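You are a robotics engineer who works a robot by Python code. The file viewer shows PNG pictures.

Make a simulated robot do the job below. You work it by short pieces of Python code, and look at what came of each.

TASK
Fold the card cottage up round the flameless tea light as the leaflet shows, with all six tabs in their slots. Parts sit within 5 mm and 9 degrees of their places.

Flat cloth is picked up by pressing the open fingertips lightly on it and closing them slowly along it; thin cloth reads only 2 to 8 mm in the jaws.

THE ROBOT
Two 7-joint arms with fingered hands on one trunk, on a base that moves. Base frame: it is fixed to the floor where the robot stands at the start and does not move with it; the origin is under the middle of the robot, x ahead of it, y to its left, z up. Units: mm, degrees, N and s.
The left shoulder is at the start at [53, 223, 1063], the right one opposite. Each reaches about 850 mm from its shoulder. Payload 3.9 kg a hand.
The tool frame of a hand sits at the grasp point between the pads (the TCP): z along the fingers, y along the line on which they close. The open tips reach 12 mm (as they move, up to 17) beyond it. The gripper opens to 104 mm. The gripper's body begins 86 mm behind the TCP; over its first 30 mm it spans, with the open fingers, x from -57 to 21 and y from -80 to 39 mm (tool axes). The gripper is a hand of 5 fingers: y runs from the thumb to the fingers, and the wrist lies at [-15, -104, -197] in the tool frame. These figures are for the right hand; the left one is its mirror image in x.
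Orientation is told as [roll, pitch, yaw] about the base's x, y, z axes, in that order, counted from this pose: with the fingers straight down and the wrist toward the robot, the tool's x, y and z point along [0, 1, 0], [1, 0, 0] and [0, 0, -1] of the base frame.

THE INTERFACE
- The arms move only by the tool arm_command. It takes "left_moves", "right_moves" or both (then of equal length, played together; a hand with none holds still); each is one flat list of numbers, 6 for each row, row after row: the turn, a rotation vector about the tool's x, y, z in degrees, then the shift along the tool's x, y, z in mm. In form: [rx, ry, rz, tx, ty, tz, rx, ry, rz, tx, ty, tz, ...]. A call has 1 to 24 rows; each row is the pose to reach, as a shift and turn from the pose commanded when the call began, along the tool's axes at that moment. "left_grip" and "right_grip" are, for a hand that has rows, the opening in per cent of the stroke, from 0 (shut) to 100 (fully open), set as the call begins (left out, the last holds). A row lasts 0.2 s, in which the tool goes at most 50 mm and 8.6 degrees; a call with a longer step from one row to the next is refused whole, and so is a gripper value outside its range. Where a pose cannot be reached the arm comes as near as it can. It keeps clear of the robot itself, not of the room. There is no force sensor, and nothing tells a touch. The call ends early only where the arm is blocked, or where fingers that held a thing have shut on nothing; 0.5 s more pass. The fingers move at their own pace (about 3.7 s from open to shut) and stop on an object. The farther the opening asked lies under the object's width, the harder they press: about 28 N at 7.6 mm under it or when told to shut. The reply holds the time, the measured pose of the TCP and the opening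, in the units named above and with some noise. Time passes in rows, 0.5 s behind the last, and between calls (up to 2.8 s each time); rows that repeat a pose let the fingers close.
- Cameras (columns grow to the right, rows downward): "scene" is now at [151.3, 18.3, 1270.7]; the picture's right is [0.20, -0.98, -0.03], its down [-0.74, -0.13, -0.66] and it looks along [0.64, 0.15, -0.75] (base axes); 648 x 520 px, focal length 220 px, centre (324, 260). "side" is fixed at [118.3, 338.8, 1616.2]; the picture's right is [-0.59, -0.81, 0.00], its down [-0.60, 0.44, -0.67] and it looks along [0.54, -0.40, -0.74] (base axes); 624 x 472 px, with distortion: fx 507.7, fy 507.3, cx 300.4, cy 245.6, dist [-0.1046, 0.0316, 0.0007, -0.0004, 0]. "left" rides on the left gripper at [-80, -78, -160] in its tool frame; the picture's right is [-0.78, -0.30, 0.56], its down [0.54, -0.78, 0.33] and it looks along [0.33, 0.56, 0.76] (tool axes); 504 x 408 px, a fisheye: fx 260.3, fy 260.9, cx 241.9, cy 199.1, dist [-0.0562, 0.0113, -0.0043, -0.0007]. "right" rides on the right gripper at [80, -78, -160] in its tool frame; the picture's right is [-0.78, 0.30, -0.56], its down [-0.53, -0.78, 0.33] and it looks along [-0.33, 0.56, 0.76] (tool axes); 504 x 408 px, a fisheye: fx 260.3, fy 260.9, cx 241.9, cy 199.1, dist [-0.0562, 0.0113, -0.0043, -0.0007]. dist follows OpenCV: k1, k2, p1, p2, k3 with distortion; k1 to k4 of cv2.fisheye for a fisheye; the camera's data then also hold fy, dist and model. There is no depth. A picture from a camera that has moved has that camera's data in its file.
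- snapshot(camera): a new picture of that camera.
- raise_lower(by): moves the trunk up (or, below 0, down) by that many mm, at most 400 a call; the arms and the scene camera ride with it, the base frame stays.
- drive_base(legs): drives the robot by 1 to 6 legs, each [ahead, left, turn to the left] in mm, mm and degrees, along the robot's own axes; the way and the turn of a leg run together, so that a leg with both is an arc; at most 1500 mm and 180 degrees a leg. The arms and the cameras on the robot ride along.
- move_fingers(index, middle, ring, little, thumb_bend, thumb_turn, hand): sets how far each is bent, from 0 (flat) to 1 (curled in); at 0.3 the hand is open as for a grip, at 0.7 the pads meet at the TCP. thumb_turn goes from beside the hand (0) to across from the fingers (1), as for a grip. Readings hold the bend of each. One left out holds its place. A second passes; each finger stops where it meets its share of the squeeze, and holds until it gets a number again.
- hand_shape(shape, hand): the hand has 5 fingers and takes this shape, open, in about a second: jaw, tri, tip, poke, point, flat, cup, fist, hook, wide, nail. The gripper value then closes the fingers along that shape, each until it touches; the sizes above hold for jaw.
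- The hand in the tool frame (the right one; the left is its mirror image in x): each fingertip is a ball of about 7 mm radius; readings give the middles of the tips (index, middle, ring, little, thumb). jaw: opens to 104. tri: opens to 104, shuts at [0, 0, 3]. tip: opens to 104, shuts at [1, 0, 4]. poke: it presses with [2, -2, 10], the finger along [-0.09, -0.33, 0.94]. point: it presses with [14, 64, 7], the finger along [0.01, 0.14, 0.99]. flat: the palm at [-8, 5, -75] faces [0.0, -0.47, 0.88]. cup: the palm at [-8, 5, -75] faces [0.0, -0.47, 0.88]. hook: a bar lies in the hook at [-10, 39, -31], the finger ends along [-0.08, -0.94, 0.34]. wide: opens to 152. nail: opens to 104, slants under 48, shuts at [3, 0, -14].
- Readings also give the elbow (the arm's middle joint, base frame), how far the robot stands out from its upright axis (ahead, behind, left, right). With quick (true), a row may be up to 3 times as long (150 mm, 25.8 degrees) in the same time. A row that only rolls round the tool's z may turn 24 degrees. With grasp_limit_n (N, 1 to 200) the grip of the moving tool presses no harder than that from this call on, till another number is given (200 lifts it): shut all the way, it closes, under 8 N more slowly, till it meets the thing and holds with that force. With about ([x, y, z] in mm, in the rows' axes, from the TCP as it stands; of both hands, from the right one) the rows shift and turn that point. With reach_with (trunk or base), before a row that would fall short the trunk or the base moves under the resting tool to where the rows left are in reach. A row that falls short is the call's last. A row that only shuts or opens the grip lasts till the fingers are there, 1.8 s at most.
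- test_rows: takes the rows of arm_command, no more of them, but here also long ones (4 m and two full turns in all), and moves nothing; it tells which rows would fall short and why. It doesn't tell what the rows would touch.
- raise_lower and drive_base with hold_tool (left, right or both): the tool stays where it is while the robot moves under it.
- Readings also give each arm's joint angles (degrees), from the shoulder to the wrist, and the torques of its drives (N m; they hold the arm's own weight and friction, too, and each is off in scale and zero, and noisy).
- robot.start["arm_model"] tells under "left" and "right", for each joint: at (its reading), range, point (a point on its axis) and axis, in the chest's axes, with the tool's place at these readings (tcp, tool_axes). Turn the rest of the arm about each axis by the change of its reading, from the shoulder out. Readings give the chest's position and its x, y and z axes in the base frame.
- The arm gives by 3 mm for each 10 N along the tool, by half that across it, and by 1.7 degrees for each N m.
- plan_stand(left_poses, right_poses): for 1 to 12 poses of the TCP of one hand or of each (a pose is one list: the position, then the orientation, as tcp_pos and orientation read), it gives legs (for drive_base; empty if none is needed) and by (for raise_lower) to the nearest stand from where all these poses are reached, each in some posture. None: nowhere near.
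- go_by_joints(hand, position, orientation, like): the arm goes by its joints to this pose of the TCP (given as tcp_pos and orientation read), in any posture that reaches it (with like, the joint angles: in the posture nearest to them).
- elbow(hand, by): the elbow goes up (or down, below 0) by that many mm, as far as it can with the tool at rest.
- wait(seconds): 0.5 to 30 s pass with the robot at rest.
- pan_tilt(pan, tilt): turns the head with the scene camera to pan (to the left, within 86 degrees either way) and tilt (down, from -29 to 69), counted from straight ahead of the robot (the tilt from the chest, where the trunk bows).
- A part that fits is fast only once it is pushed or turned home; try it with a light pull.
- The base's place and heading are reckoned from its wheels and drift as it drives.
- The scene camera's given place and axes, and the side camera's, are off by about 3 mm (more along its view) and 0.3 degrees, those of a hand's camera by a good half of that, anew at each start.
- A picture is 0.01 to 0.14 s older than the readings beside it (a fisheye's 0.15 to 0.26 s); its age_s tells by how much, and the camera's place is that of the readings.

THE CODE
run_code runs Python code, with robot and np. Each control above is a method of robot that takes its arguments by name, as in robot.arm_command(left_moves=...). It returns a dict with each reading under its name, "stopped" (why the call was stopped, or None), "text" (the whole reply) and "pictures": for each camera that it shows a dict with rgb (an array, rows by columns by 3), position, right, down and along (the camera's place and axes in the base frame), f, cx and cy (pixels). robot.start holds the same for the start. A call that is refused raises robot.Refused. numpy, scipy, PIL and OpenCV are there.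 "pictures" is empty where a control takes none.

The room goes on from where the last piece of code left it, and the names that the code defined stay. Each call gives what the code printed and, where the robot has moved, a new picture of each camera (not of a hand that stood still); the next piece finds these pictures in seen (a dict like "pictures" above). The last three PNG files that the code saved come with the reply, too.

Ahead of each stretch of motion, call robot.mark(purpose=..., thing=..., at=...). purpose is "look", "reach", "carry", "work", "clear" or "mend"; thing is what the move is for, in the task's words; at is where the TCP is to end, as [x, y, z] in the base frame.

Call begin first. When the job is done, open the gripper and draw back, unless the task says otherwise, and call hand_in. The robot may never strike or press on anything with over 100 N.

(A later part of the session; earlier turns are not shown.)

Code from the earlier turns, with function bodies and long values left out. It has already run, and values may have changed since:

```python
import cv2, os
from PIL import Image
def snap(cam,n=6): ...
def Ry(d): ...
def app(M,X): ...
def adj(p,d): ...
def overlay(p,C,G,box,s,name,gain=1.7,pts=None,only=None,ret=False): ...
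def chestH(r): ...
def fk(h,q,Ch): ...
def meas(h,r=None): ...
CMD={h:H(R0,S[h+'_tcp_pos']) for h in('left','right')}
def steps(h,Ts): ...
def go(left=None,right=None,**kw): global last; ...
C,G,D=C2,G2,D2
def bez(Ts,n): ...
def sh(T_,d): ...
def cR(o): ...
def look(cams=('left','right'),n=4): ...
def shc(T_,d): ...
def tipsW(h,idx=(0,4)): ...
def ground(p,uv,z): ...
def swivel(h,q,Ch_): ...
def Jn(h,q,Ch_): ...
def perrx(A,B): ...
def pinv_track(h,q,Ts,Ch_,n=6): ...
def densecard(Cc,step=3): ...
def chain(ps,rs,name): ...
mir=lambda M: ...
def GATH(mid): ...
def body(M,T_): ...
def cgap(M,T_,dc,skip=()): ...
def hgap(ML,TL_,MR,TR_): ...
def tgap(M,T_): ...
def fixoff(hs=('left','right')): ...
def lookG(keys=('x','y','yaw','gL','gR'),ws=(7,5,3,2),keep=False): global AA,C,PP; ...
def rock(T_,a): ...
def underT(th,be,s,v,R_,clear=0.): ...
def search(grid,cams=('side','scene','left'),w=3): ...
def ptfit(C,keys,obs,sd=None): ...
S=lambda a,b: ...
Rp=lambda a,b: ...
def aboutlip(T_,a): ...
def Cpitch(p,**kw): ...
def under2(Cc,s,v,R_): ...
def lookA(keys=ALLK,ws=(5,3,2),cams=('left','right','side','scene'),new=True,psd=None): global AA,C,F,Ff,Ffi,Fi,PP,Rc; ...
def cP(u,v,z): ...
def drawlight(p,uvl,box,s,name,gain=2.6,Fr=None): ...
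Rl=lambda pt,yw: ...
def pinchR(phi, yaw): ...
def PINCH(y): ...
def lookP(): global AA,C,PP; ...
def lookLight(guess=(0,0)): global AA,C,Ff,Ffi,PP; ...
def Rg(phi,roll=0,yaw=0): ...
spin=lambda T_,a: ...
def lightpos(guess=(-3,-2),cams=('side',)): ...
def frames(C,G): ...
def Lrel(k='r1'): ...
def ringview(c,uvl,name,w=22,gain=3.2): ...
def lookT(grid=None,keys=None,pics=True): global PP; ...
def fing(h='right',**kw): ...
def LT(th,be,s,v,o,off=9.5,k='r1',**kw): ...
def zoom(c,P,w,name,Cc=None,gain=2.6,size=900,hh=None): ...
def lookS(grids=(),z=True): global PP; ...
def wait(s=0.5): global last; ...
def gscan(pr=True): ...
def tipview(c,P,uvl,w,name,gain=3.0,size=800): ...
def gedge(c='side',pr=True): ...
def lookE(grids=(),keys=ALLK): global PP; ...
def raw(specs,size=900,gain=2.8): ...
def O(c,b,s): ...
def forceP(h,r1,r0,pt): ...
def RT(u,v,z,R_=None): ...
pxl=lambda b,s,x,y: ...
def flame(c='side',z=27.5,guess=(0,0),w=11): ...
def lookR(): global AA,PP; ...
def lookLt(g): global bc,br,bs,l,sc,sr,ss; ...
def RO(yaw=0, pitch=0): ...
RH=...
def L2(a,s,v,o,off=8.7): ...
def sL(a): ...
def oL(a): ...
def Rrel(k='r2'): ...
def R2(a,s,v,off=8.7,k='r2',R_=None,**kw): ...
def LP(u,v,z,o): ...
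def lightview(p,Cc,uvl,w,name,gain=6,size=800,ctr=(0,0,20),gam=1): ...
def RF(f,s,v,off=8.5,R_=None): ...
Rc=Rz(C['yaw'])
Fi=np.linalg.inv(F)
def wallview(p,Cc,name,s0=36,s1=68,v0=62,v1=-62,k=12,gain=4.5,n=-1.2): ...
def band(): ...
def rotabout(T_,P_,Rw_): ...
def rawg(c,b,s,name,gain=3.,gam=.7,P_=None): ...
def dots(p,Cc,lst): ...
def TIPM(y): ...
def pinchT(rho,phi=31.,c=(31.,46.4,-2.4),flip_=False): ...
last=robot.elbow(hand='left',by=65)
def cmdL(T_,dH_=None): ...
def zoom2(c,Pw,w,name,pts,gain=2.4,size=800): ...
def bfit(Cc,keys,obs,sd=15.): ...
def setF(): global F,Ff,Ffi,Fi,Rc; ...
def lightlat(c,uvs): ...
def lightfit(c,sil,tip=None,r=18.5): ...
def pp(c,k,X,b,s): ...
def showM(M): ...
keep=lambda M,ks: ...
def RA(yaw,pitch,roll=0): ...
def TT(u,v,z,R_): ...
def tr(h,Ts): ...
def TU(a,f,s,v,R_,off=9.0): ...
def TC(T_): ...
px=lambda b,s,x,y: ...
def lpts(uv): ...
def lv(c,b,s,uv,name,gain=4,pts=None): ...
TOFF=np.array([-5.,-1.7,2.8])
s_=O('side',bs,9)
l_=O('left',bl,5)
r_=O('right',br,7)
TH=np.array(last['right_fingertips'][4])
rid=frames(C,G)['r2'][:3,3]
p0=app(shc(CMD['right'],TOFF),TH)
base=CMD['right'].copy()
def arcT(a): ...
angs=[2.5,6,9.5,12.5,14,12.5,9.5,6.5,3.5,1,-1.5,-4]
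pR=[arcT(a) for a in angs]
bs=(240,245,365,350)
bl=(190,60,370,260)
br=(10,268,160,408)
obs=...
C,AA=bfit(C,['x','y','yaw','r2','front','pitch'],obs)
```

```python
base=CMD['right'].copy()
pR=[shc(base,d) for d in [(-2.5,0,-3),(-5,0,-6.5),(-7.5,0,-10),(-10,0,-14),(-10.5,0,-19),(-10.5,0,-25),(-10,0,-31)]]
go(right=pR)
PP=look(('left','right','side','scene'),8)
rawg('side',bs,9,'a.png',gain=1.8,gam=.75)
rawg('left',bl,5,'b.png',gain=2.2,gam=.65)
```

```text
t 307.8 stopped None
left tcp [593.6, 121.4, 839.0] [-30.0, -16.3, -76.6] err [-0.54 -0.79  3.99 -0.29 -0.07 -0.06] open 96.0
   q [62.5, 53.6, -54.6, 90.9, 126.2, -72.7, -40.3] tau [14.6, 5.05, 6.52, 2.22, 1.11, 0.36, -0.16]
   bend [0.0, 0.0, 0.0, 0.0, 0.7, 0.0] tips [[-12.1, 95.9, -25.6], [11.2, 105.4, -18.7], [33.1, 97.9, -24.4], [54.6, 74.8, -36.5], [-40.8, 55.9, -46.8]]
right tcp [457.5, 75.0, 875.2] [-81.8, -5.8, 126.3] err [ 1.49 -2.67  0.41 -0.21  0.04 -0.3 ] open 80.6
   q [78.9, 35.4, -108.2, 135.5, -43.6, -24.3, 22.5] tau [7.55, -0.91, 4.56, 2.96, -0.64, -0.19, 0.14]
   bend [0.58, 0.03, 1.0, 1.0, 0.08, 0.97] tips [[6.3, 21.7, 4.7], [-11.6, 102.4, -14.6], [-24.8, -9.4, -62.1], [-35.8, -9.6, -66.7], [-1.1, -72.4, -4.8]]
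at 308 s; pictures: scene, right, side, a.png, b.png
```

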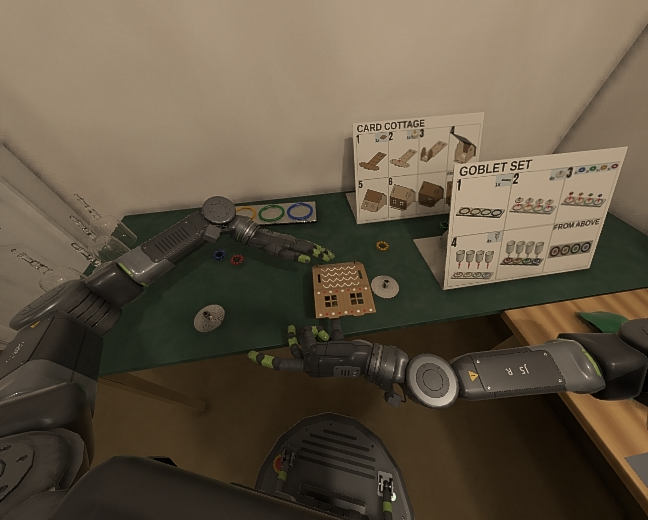

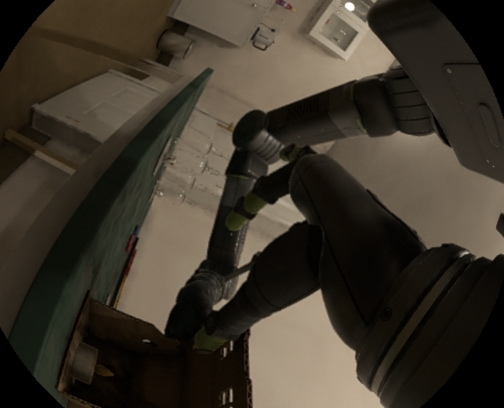

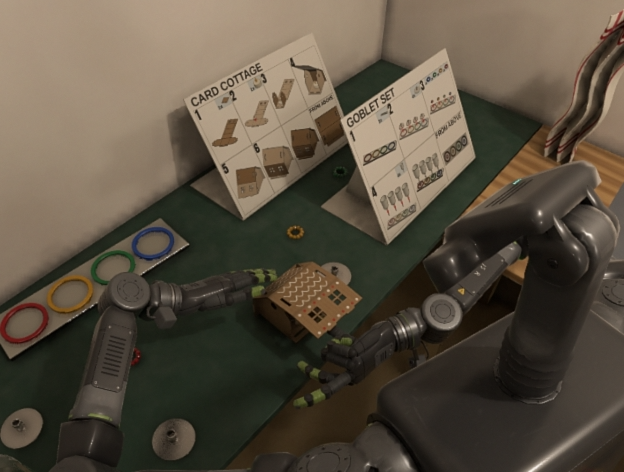

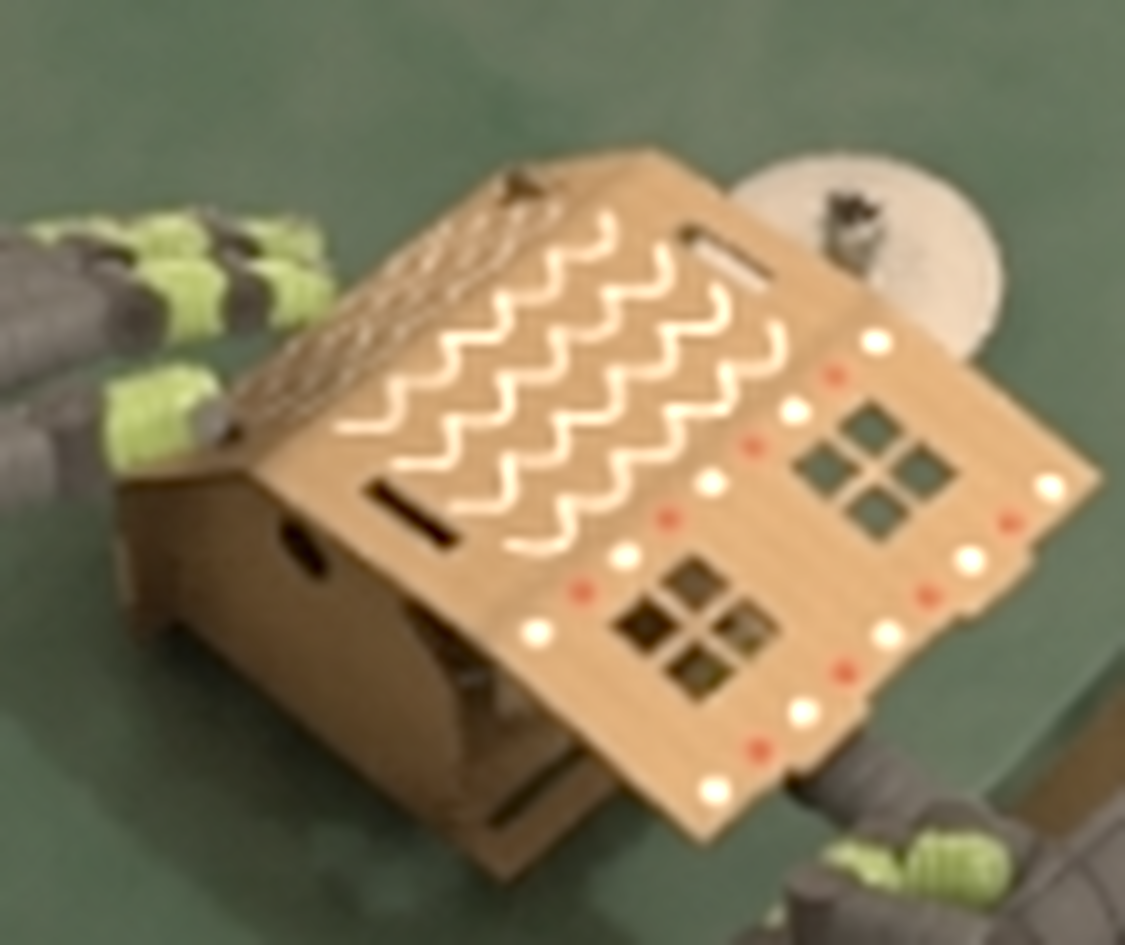

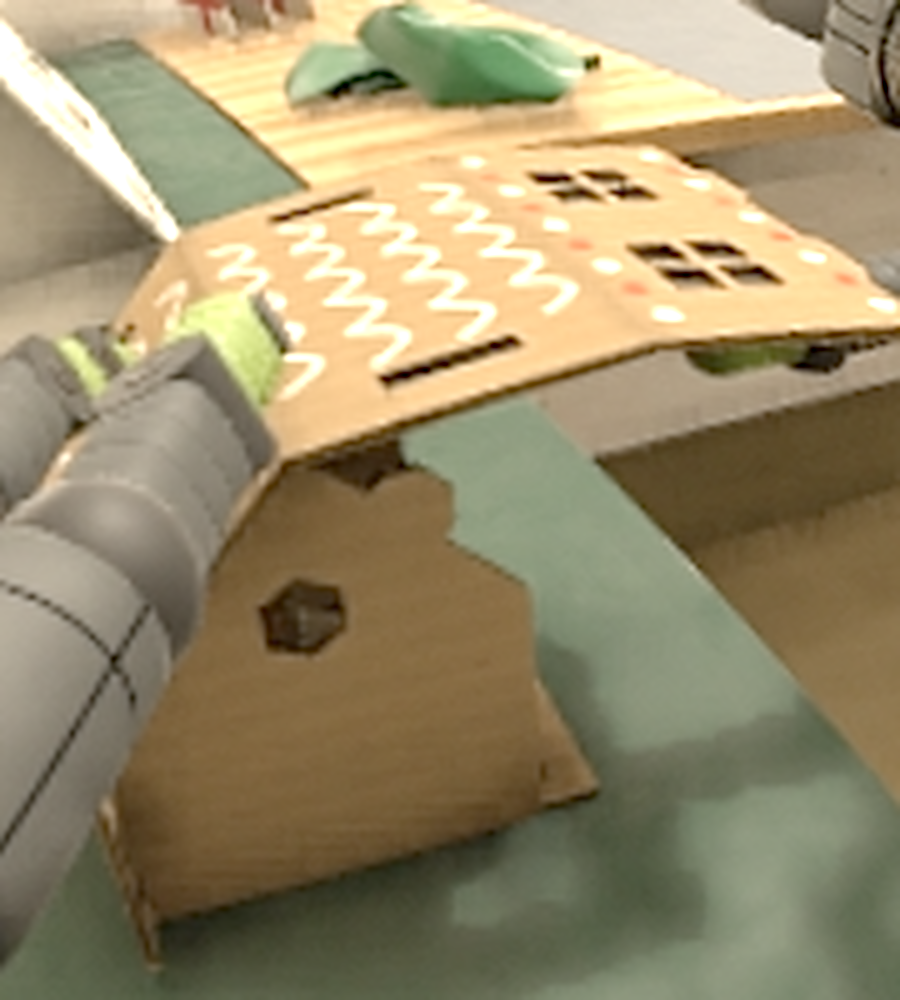

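```python
obs=[s_('front',(6.7,v,-1.2),x,y) for v,x,y in [(48.3,537,632),(24.2,625,556),(0,711,483),(-24.2,794,411),(-48.3,876,341)]]
obs+=[s_('front',(52.8,v,-1.2),x,y) for v,x,y in [(48.3,715,791),(24.2,802,712),(0,887,634),(-24.2,969,560),(-48.3,1050,487)]]
obs+=[s_('r2',(0,-57.5,-1.2),650,145),s_('r2',(0,57.5,-1.2),249,465),s_('floor',(-56.5,44.2,1.2),503,886),s_('back',(0,57.5,0),135,638)]
obs+=[l_('front',(52.8,v,-1.2),x,y) for v,x,y in [(48.3,882,305),(24.2,811,257),(0,750,217),(-24.2,697,184),(-48.3,652,157)]]
obs+=[l_('front',(6.7,v,-1.2),x,y) for v,x,y in [(48.3,667,314),(24.2,607,265),(0,556,225),(-24.2,512,191),(-48.3,474,163)]]
obs+=[l_('floor',(-56.5,44.2,1.2),599,794),l_('gL',(59,42.6,-1.2),528,586),l_('back',(0,57.5,0),156,969),l_('r2',(0,-57.5,-1.2),181,235),l_('gL',(65.3,0,-1.2),303,617),l_('r2',(0,57.5,-1.2),279,459)]
C['pitch']=0.; C['onlip']=0
C,A2=bfit(C,['x','y','yaw','r2','front'],obs); setF(); AA={c:adj(PP[c],D[c]) for c in PP}; AA.update(A2)
print(app(np.linalg.inv(frames(C,G)['front']),tipsW('right',(4,)))); print(app(Fi,app(frames(C,G)['front'],[60,0,0])))
rawg('left',(300,80,440,170),8,'a.png',gain=2.2,gam=.65)
rawg('right',(40,270,280,408),5,'b.png',gain=4,gam=.6)
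```

```text
{'x': 593.2, 'y': 13.4, 'yaw': 9.4, 'r2': 39.7, 'front': 11.9} [-0.3 -0.3 -0.2 -0.1 -0.2 -0.1  0.  -0.  -0.   0.  -0.5 -0.2 -0.3 -0.1 -0.2  0.  -0.  -0.  -0.   0.   0.7  0.4  0.1  0.3  0.6 -0.4  0.2  0.6 -0.2 -0.2  0.3
  0.1  0.4  0.2  0.3  0.1 -0.2 -0.1 -0.5  0.2 -0.4  0.2 -0.3  0.1 -0.3  0.1 -0.2 -0.   0.1 -1.   1.2  1.2 -0.2 -0.8 -0.6 -0.6  0.4  1.   0.2 -0.7]
[[38.35 14.6  20.79]]
[-121.54    0.    103.42]
at 308 s; pictures: a.png, b.png
```

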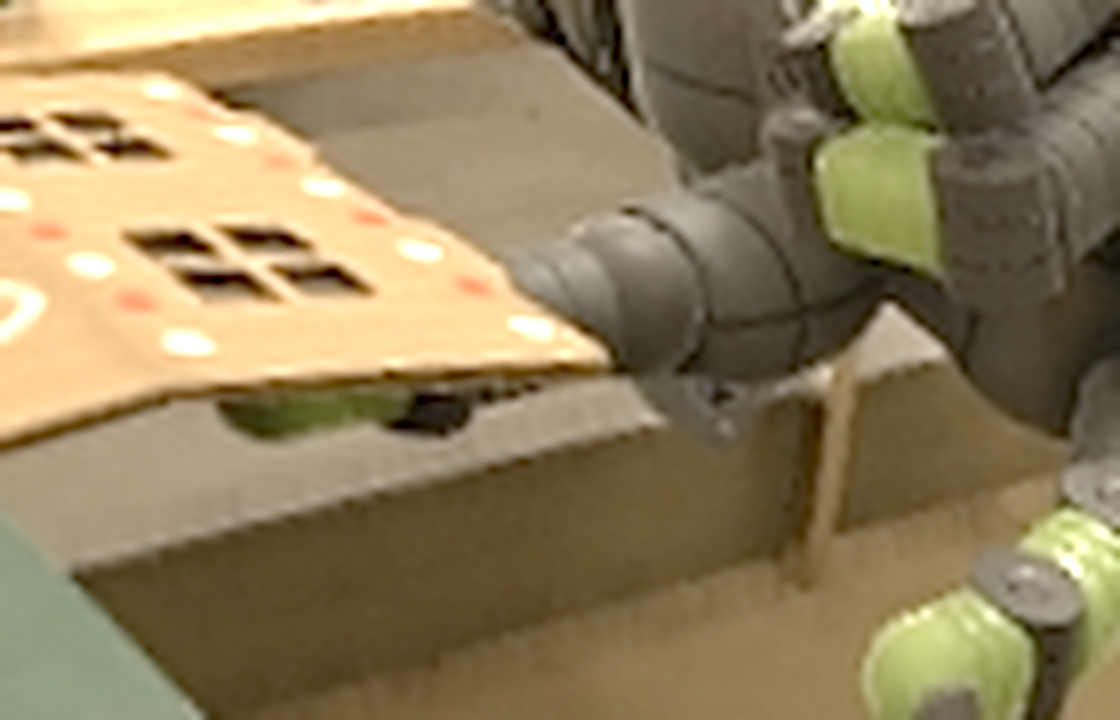

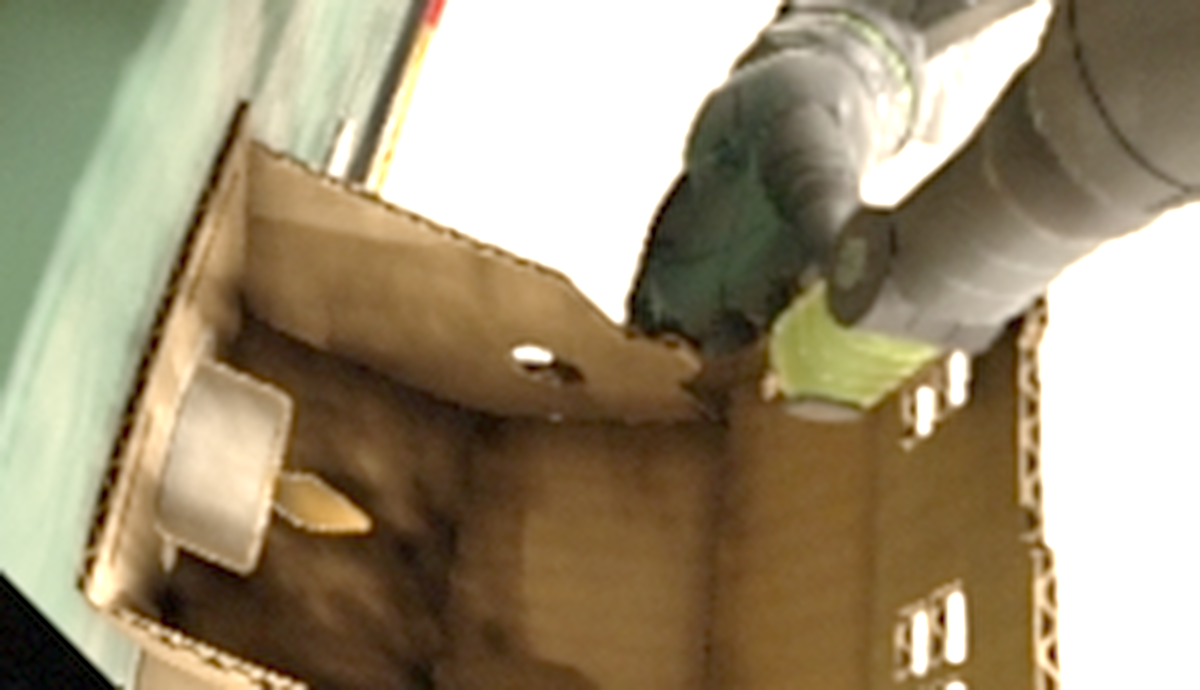

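```python
TH=np.array([-1.1,-72.4,-4.8])
RTH=keep(RH,('idx','thu','wri'))+chain([TH,(-2,-65,-20),(-5,-49,-46),(-10,-28,-80)],[7.8,9.5,11,16],'thumb')+chain([(6,21.5,5),(5,29,-11),(5,35,-35),(5,25,-75)],[7.5,8.5,9.5,11],'idx')+chain([(-15,-70,-155),(-15,-104,-197)],[36,45],'wrist')
dc=densecard(C)
print('R thumb cam',app(Fi,tipsW('right',(4,))).round(1),'cmd',app(Fi@CMD['right'],TH).round(1))
Rn=RA(29,11,5)
P1=TC(TT(-32,-26.5,13.5,Rn))
pR=bez([CMD['right'],TC(TT(-104,0,40,Rn)),TC(TT(-95,-26,14,Rn)),TC(TT(-75,-26,14,Rn)),P1],9)
for T_ in pR+[TC(TT(-18.2,-25,13,Rn)),TC(TT(-15,-21,13,Rn))]:
    Tr=shc(T_,TOFF); print(app(Fi@Tr,TH).round(0),cgap(RTH,Tr,dc),cgap(RTH,Tr,dc,skip=('thumb0','thumb1','thumb2')),tgap(keep(RTH,('thu',)),Tr),app(Tr,[80,-78,-160]).round(0))
print(tr('right',pR),steps('right',pR)); q=pinv_track('right',last['right_joint angles'],pR,chestH(last))[-1]; print(q.round(0),fk('right',q,chestH(last))[1][3].round(0))
```

```text
R thumb cam [[-97.7  14.6  85.2]] cmd [-95.9  19.5  83.5]
[-101.   12.   73.] (13.3, 'thumb1', 'front') (23.5, 'ring0', 'front') (66, 'idx0', 217, 'mid0') [358. -91. 802.]
[-101.    3.   55.] (24.6, 'ring0', 'front') (24.6, 'ring0', 'front') (48, 'idx0', 211, 'palmI1') [ 361. -101.  787.]
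[-97.  -7.  39.] (26.6, 'lit0', 'front') (26.6, 'lit0', 'front') (31, 'idx0', 200, 'palmI1') [ 366. -111.  772.]
[-90. -16.  26.] (26.6, 'lit0', 'front') (26.6, 'lit0', 'front') (18, 'idx0', 189, 'palmI1') [ 375. -120.  761.]
[-78. -22.  18.] (19.4, 'thumb0', 'floor') (26.3, 'lit1', 'front') (11, 'idx0', 175, 'palmI1') [ 387. -124.  754.]
[-64. -25.  15.] (7.6, 'thumb0', 'floor') (24.4, 'lit2', 'front') (7, 'idx0', 160, 'palmI1') [ 402. -125.  750.]
[-49. -26.  14.] (4.9, 'thumb0', 'floor') (20.8, 'lit2', 'front') (6, 'idx0', 145, 'palmI1') [ 417. -123.  749.]
[-37. -26.  14.] (4.6, 'thumb0', 'floor') (15.5, 'palmL0', 'front') (6, 'idx0', 134, 'palmI1') [ 429. -122.  749.]
[-32. -26.  14.] (4.6, 'thumb0', 'floor') (14.5, 'palmL0', 'front') (6, 'idx0', 129, 'palmI1') [ 433. -121.  749.]
[-18. -25.  13.] (4.0, 'thumb0', 'floor') (13.0, 'idx0', 'floor') (5, 'idx0', 116, 'palmI1') [ 447. -117.  748.]
[-15. -21.  13.] (4.1, 'thumb0', 'floor') (15.1, 'idx0', 'gL') (5, 'idx0', 114, 'palmI1') [ 449. -113.  748.]
every row is in reach
right fingertips at the last pose, as now bent (base frame): [[521.0, 65.0, 796.0], [461.0, 117.0, 823.0], [493.0, 0.0, 837.0], [493.0, -3.0, 848.0], [572.0, -17.0, 797.0]] (9, np.float64(20.1), np.float64(1.0))
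[ 53.  39. -81. 116. -61.   8.  30.] [ 318. -431.  873.]
at 308 s; pictures: scene, side
```

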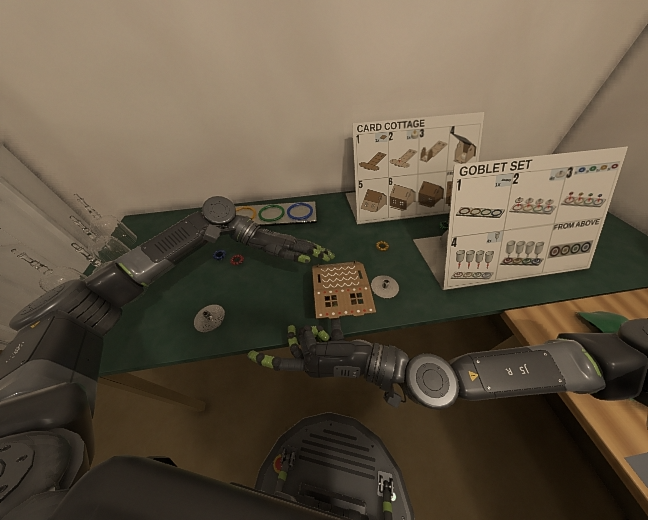

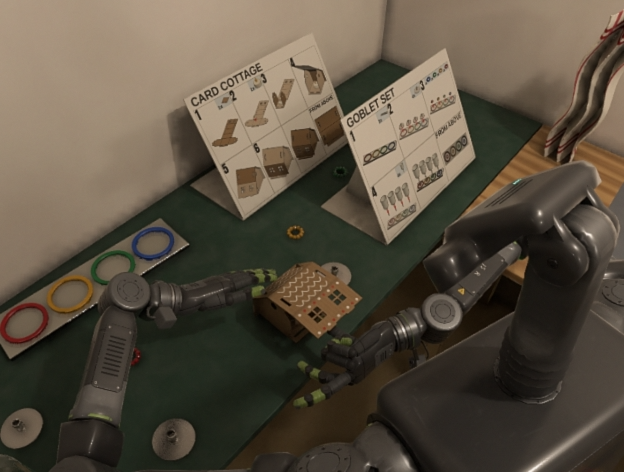

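```python
PP['right']=snap('right',16); PP['left']=snap('left',30)
br=(45,280,195,408); rawg('right',br,8,'a.png',gain=4,gam=.6)
bw=(235,168,267,200); rawg('left',bw,28,'b.png',gain=6,gam=.7); Wbefore=PP['left']
```

```text
at 308 s; pictures: a.png, b.png
```

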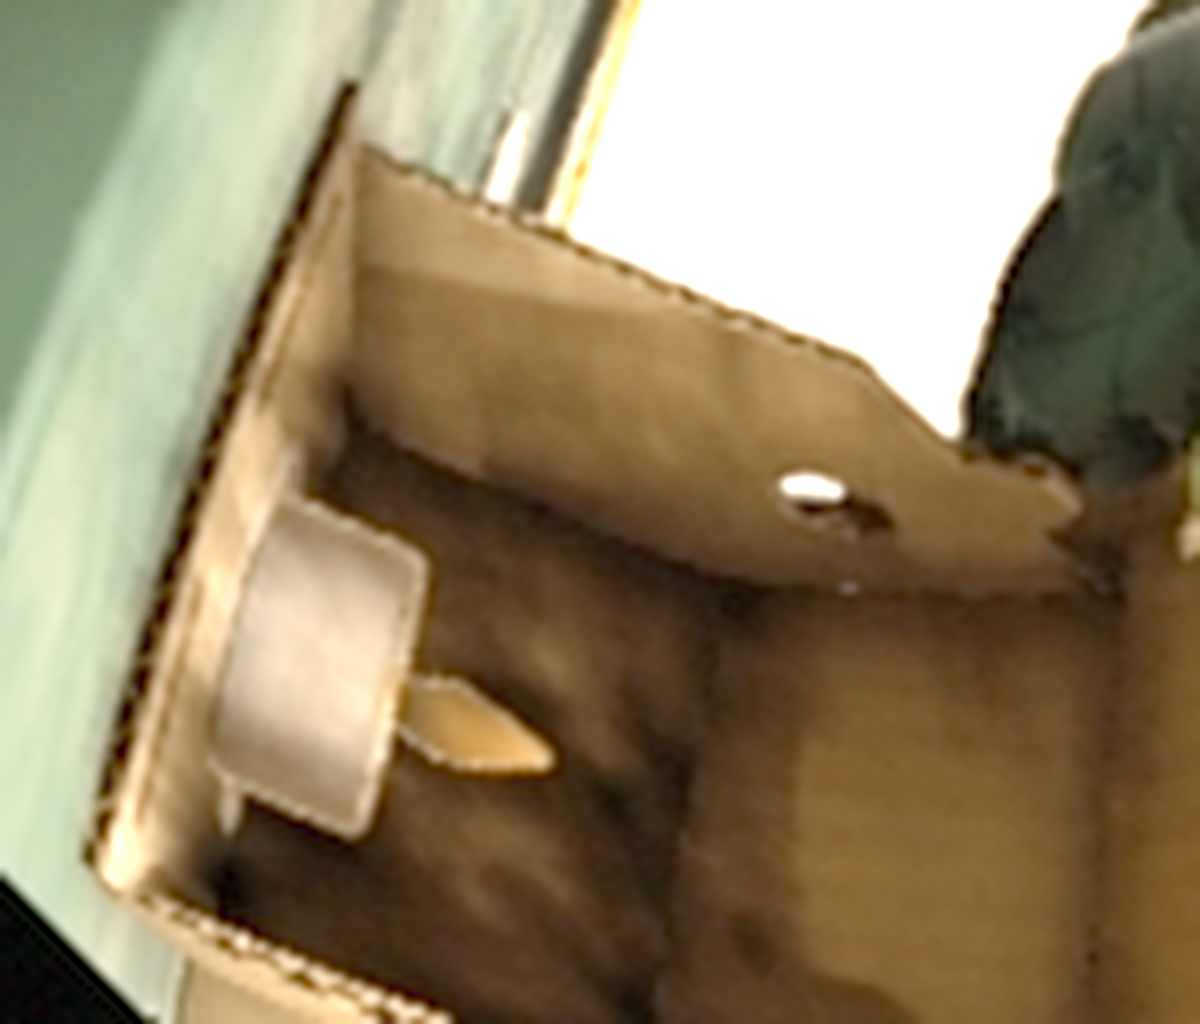

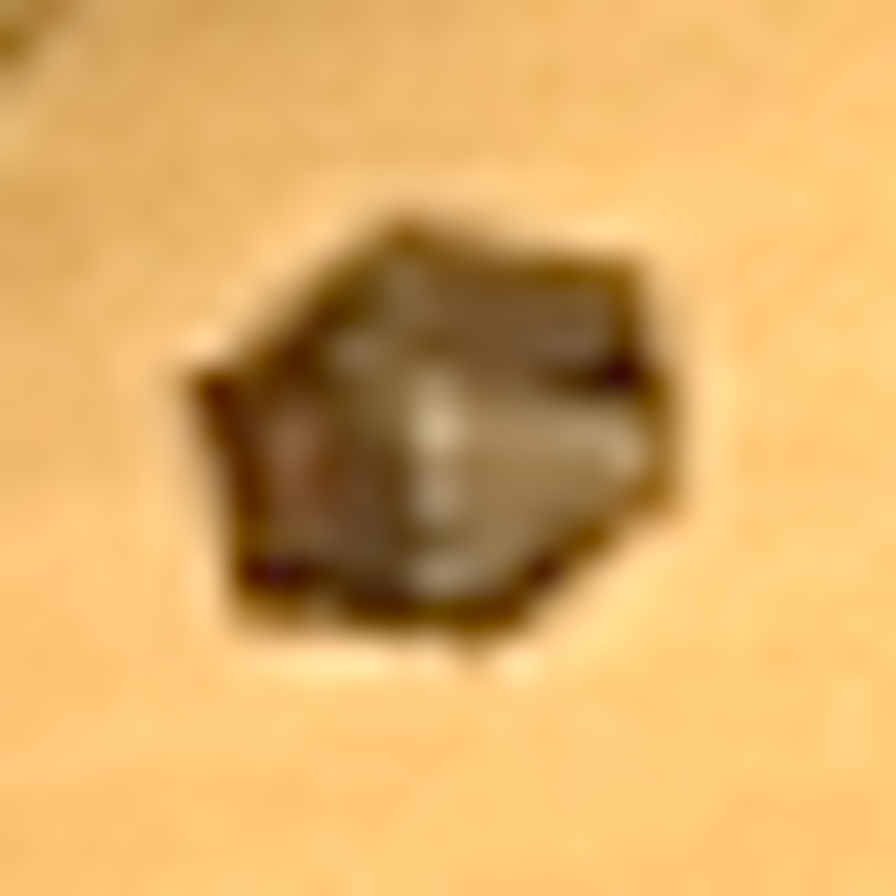

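```python
r_=O('right',br,8)
obs+= [r_('floor',(-56.5,44.2,0),348,86),r_('floor',(-56.5,-44.2,0),90,857),r_('floor',(-42.6,44.2,2.4),360,146),r_('gL',(65.3,0,0),836,504),r_('gL',(59,42.6,0),862,361),r_('back',(60,43,1.2),735,597),r_('back',(1.2,43,1.2),347,418),r_('r2',(0,43,1.6),1108,597),r_('floor',(-42.6,-44.2,2.4),128,892)]
C,A2=bfit(C,['x','y','yaw','r2','front'],obs); setF(); AA.update(A2)
lightfit('right',[(px(br,8,360,524),1),(px(br,8,290,808),-1)],tip=px(br,8,560,764))
print('R cam',app(Fi,tipsW('right',(0,1,4))).round(1),'cmd',app(Fi@CMD['right'],np.array(last['right_fingertips'])[[0,1,4]]).round(1))
lightview(AA['left'],C,(-2.7,-3.7),25,'c.png',gain=6,size=800)
overlay(AA['side'],C,G,(280,320,370,420),9,'a.png',1.7,pts=tipsW('right',(0,1,4)))
overlay(AA['left'],C,G,(300,60,504,220),5,'b.png',2.2,pts=tipsW('right',(0,1,4)))
```

```text
{'x': 593.3, 'y': 13.2, 'yaw': 9.3, 'r2': 39.8, 'front': 11.9} [-0.3 -0.3 -0.2 -0.1 -0.1 -0.1  0.  -0.   0.   0.  -0.5 -0.2 -0.4 -0.1 -0.2  0.  -0.  -0.  -0.   0.   0.7  0.4  0.2  0.3  0.6 -0.4  0.2  0.5 -0.2 -0.2  0.3
  0.1  0.4  0.2  0.3  0.1 -0.1 -0.1 -0.5  0.2 -0.4  0.2 -0.3  0.1 -0.2  0.1 -0.2  0.   0.2 -1.   1.1  1.2 -0.2 -0.9 -0.6 -0.6  0.4  1.   0.2 -0.7  0.2 -0.2
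 -0.7  0.2  0.7  1.4 -0.3 -0.7 -0.2 -0.4 -0.1 -1.3 -0.5  1.4  0.8 -0.3  0.1 -0.2]
  n [-0.29  0.96] offset -2.17
  n [-0.14  0.99] offset -3.35
  n [-0.21  0.98] offset -2.91
R cam [[-134.1  105.7   87.4]
 [-184.7  167.8  115.7]
 [ -98.4   17.9   86.8]] cmd [[-131.9  107.4   84.6]
 [-182.5  169.2  113.3]
 [ -96.    19.6   83.5]]
at 308 s; pictures: c.png, a.png, b.png
```

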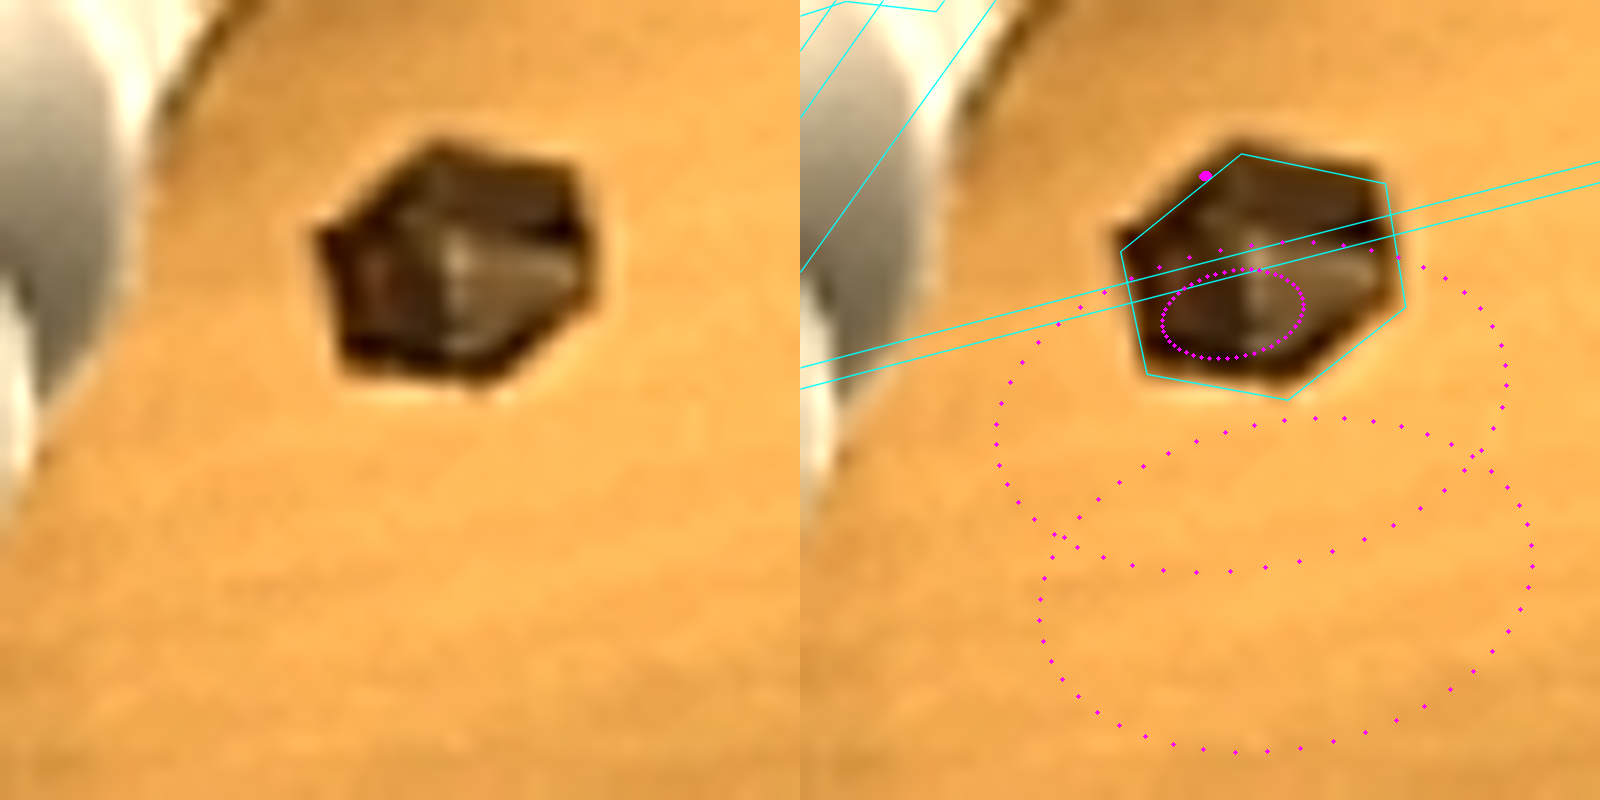

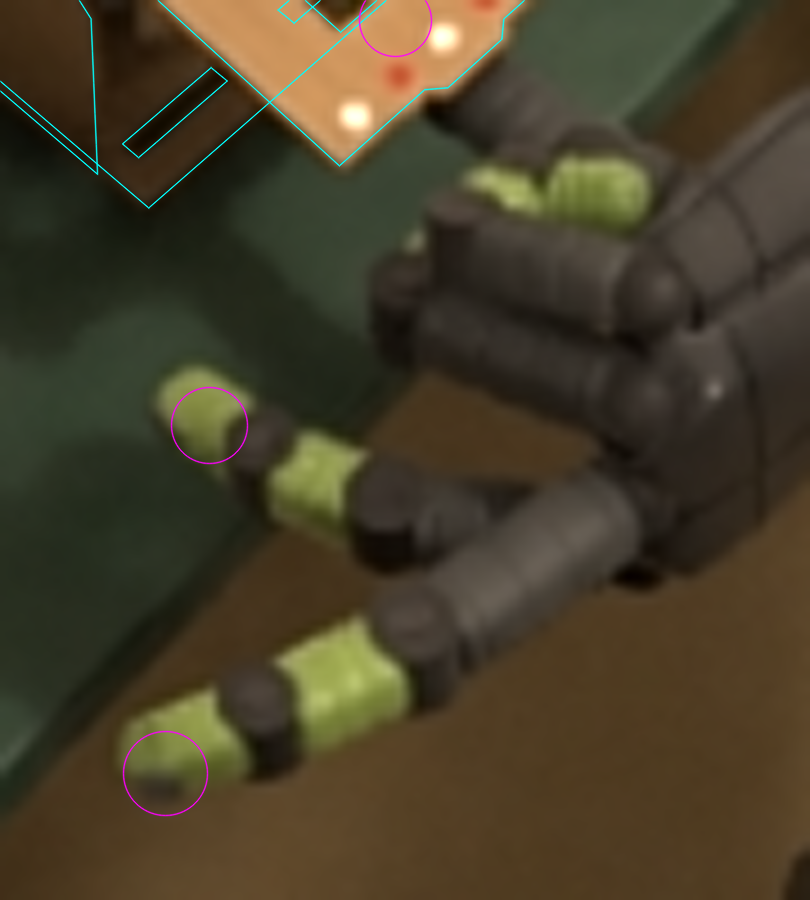

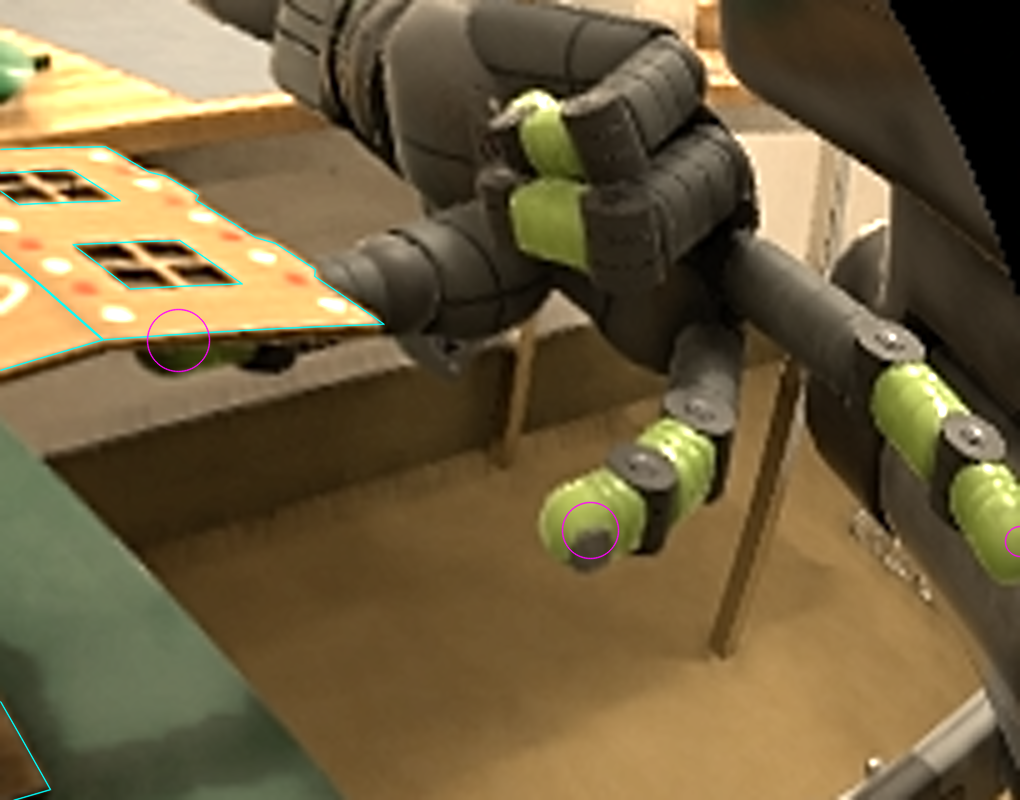

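```python
TOFF=np.array([-3.,-1.5,2.8]); Rn=RA(29,14,5.5)
P1=TC(TT(-25,-26.5,13.5,Rn))
pR=bez([CMD['right'],TC(TT(-104,0,40,Rn)),TC(TT(-95,-26,15,Rn)),TC(TT(-75,-25,15,Rn)),P1],10)
robot.mark(purpose='mend',thing='flameless tea light',at=P1[:3,3].tolist())
go(right=pR)
PP=look(('left','side'),24); 
rawg('left',bw,28,'b.png',gain=6,gam=.7)
tp=app(shc(meas('right'),(-4.7,-.7,2.4)),np.array(last['right_fingertips'])[[0,1,4]]); print(app(Fi,tp).round(1))
for c in PP: AA[c]=dict(AA[c],rgb=PP[c]['rgb'])
overlay(AA['side'],C,G,(240,250,400,410),6,'a.png',1.7,pts=tp)
overlay(AA['left'],C,G,(190,80,440,280),5,'c.png',2.2,pts=tp)
```

```text
t 310.1 stopped None
left tcp [593.3, 121.6, 838.8] [-30.0, -16.3, -76.6] err [-0.84 -0.59  3.79 -0.29 -0.07 -0.06] open 96.0
   q [62.4, 53.7, -54.7, 90.9, 126.3, -72.7, -40.4] tau [14.51, 5.52, 6.41, 2.48, 1.07, 0.31, -0.12]
   bend [0.0, 0.0, 0.0, 0.0, 0.7, 0.0] tips [[-12.1, 95.9, -25.6], [11.2, 105.4, -18.7], [33.1, 97.9, -24.4], [54.6, 74.8, -36.5], [-40.8, 55.9, -46.8]]
right tcp [537.6, 45.0, 801.3] [-76.0, -5.4, 127.0] err [ 1.99 -0.38  0.52  0.09 -0.01  0.  ] open 80.6
   q [61.0, 39.2, -87.9, 116.2, -55.2, 4.2, 31.5] tau [8.54, 0.35, 5.05, 3.2, -0.12, -0.27, 0.17]
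   bend [0.58, 0.03, 1.0, 1.0, 0.08, 0.97] tips [[6.3, 21.7, 4.7], [-11.6, 102.4, -14.6], [-24.8, -9.4, -62.1], [-35.8, -9.6, -66.7], [-1.1, -72.4, -4.8]]
[[ -62.1   60.8   13. ]
 [-111.2  123.4   42.5]
 [ -24.8  -26.4   13.5]]
at 310 s; pictures: scene, right, side, b.png, a.png, c.png
```

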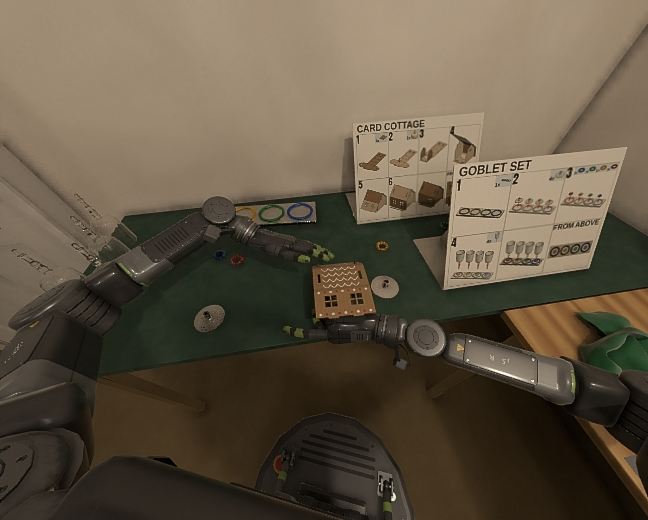

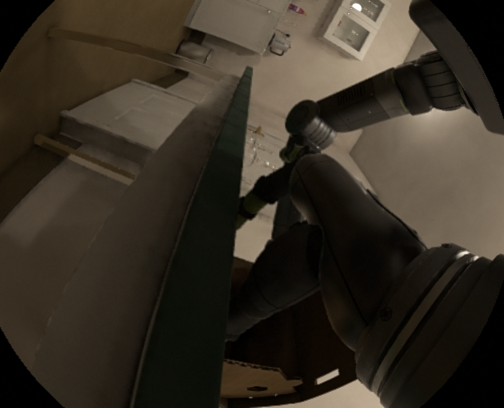

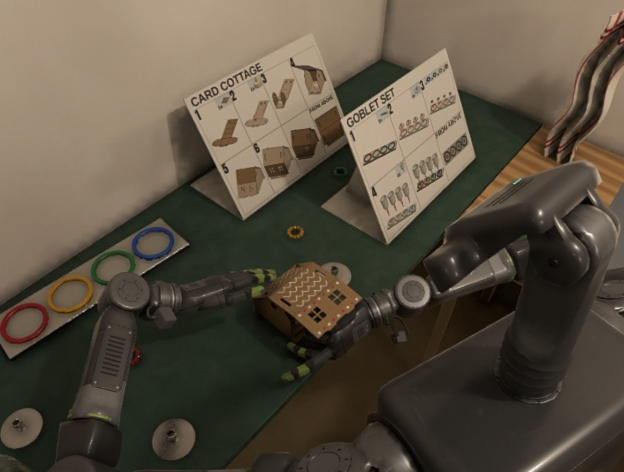

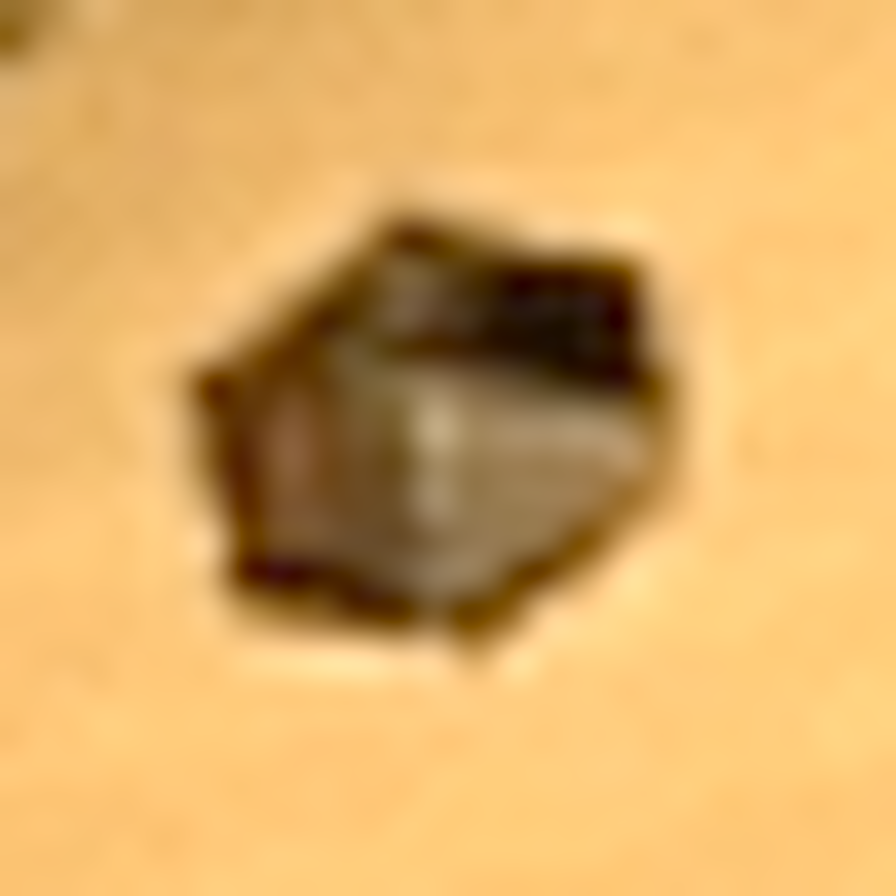

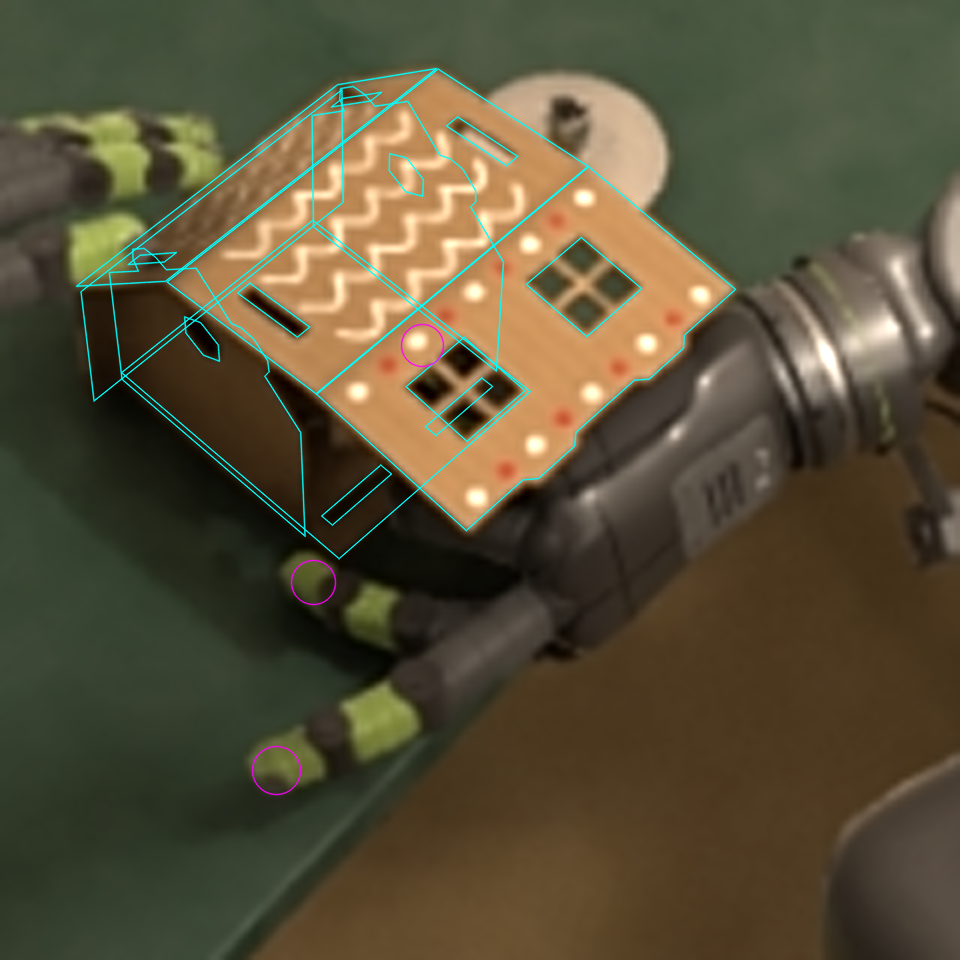

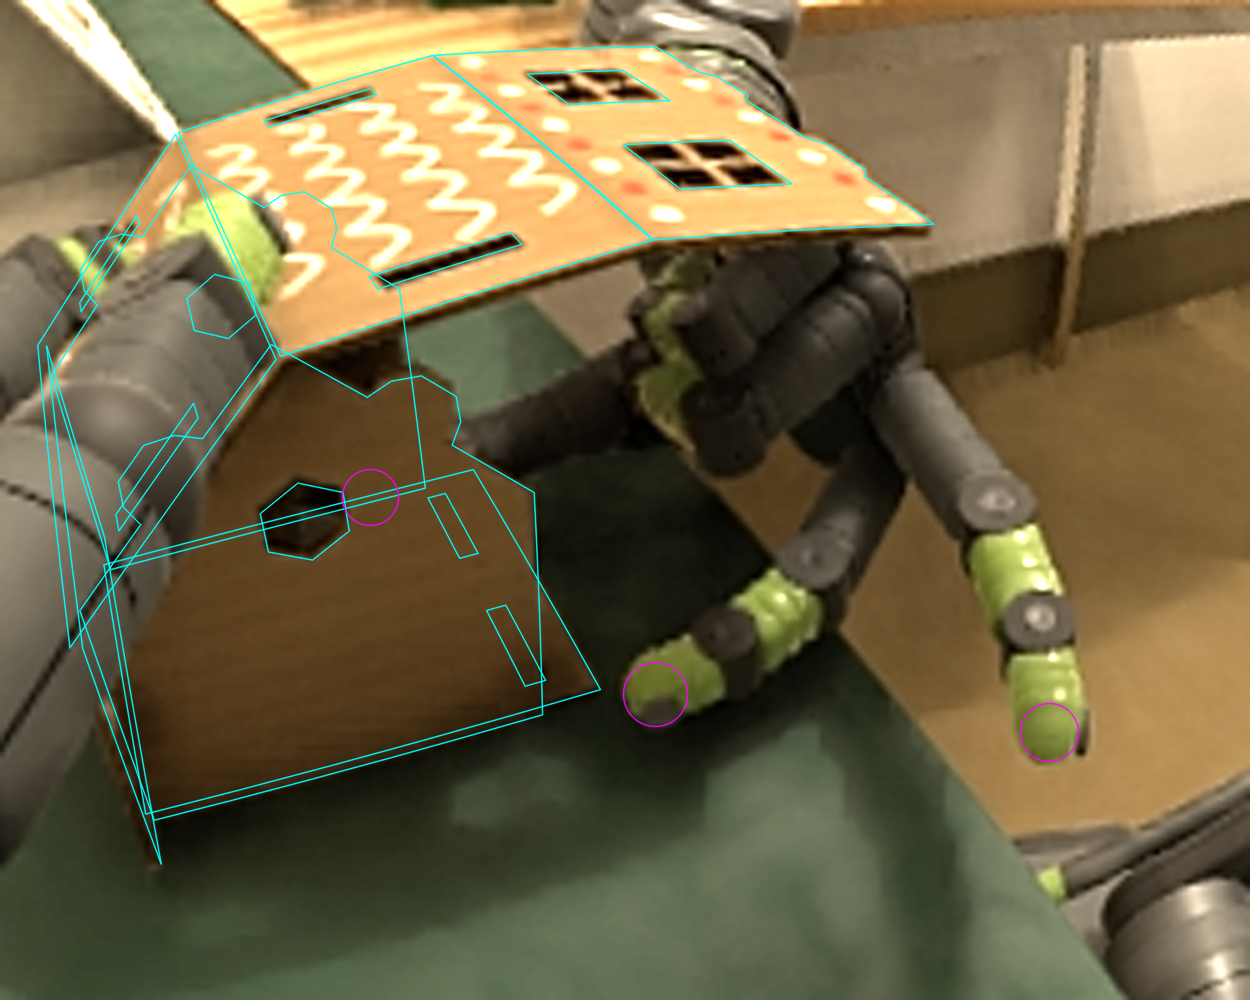

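```python
W0=PP['left']
go(right=[TC(TT(u,v,13,Rn)) for u,v in [(-21,-26.6),(-18.3,-25),(-17.2,-23.4),(-16.3,-22.2)]])
def wcmp(Pa,Pb,name='b.png',b=bw,s=24,gain=7):
    o=[]
    for p in (Pa,Pb):
        a=cv2.resize(p['rgb'][b[1]:b[3],b[0]:b[2]].astype(np.float32),None,fx=s,fy=s,interpolation=cv2.INTER_CUBIC); o.append((255*np.clip(a*gain/255,0,1)**.7).astype(np.uint8))
    Image.fromarray(np.hstack(o)).save(name)
W1=snap('left',30); wcmp(W0,W1)
tp=app(shc(meas('right'),(-4.7,-.7,2.4)),np.array(last['right_fingertips'])[[0,1,4]]); print(app(Fi,tp).round(1))
```

```text
t 311.2 stopped None
left tcp [593.3, 121.6, 838.8] [-30.0, -16.3, -76.6] err [-0.84 -0.59  3.79 -0.29 -0.07 -0.06] open 96.0
   q [62.4, 53.7, -54.7, 90.9, 126.3, -72.7, -40.4] tau [14.86, 4.91, 6.39, 2.48, 1.08, 0.29, -0.11]
   bend [0.0, 0.0, 0.0, 0.0, 0.7, 0.0] tips [[-12.1, 95.9, -25.6], [11.2, 105.4, -18.7], [33.1, 97.9, -24.4], [54.6, 74.8, -36.5], [-40.8, 55.9, -46.8]]
right tcp [542.5, 50.8, 800.2] [-76.2, -5.4, 126.7] err [-1.   -0.23 -0.08  0.21 -0.17 -0.32] open 80.6
   q [61.3, 37.8, -87.8, 114.7, -55.1, 4.4, 31.6] tau [8.59, 0.35, 5.59, 2.79, -0.12, -0.14, 0.18]
   bend [0.58, 0.03, 1.0, 1.0, 0.08, 0.97] tips [[6.3, 21.7, 4.7], [-11.6, 102.4, -14.6], [-24.8, -9.4, -62.1], [-35.8, -9.6, -66.7], [-1.1, -72.4, -4.8]]
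[[ -56.2   65.8   11.9]
 [-105.1  128.7   41.3]
 [ -19.4  -21.6   12.4]]
at 311 s; pictures: scene, right, side, b.png
```

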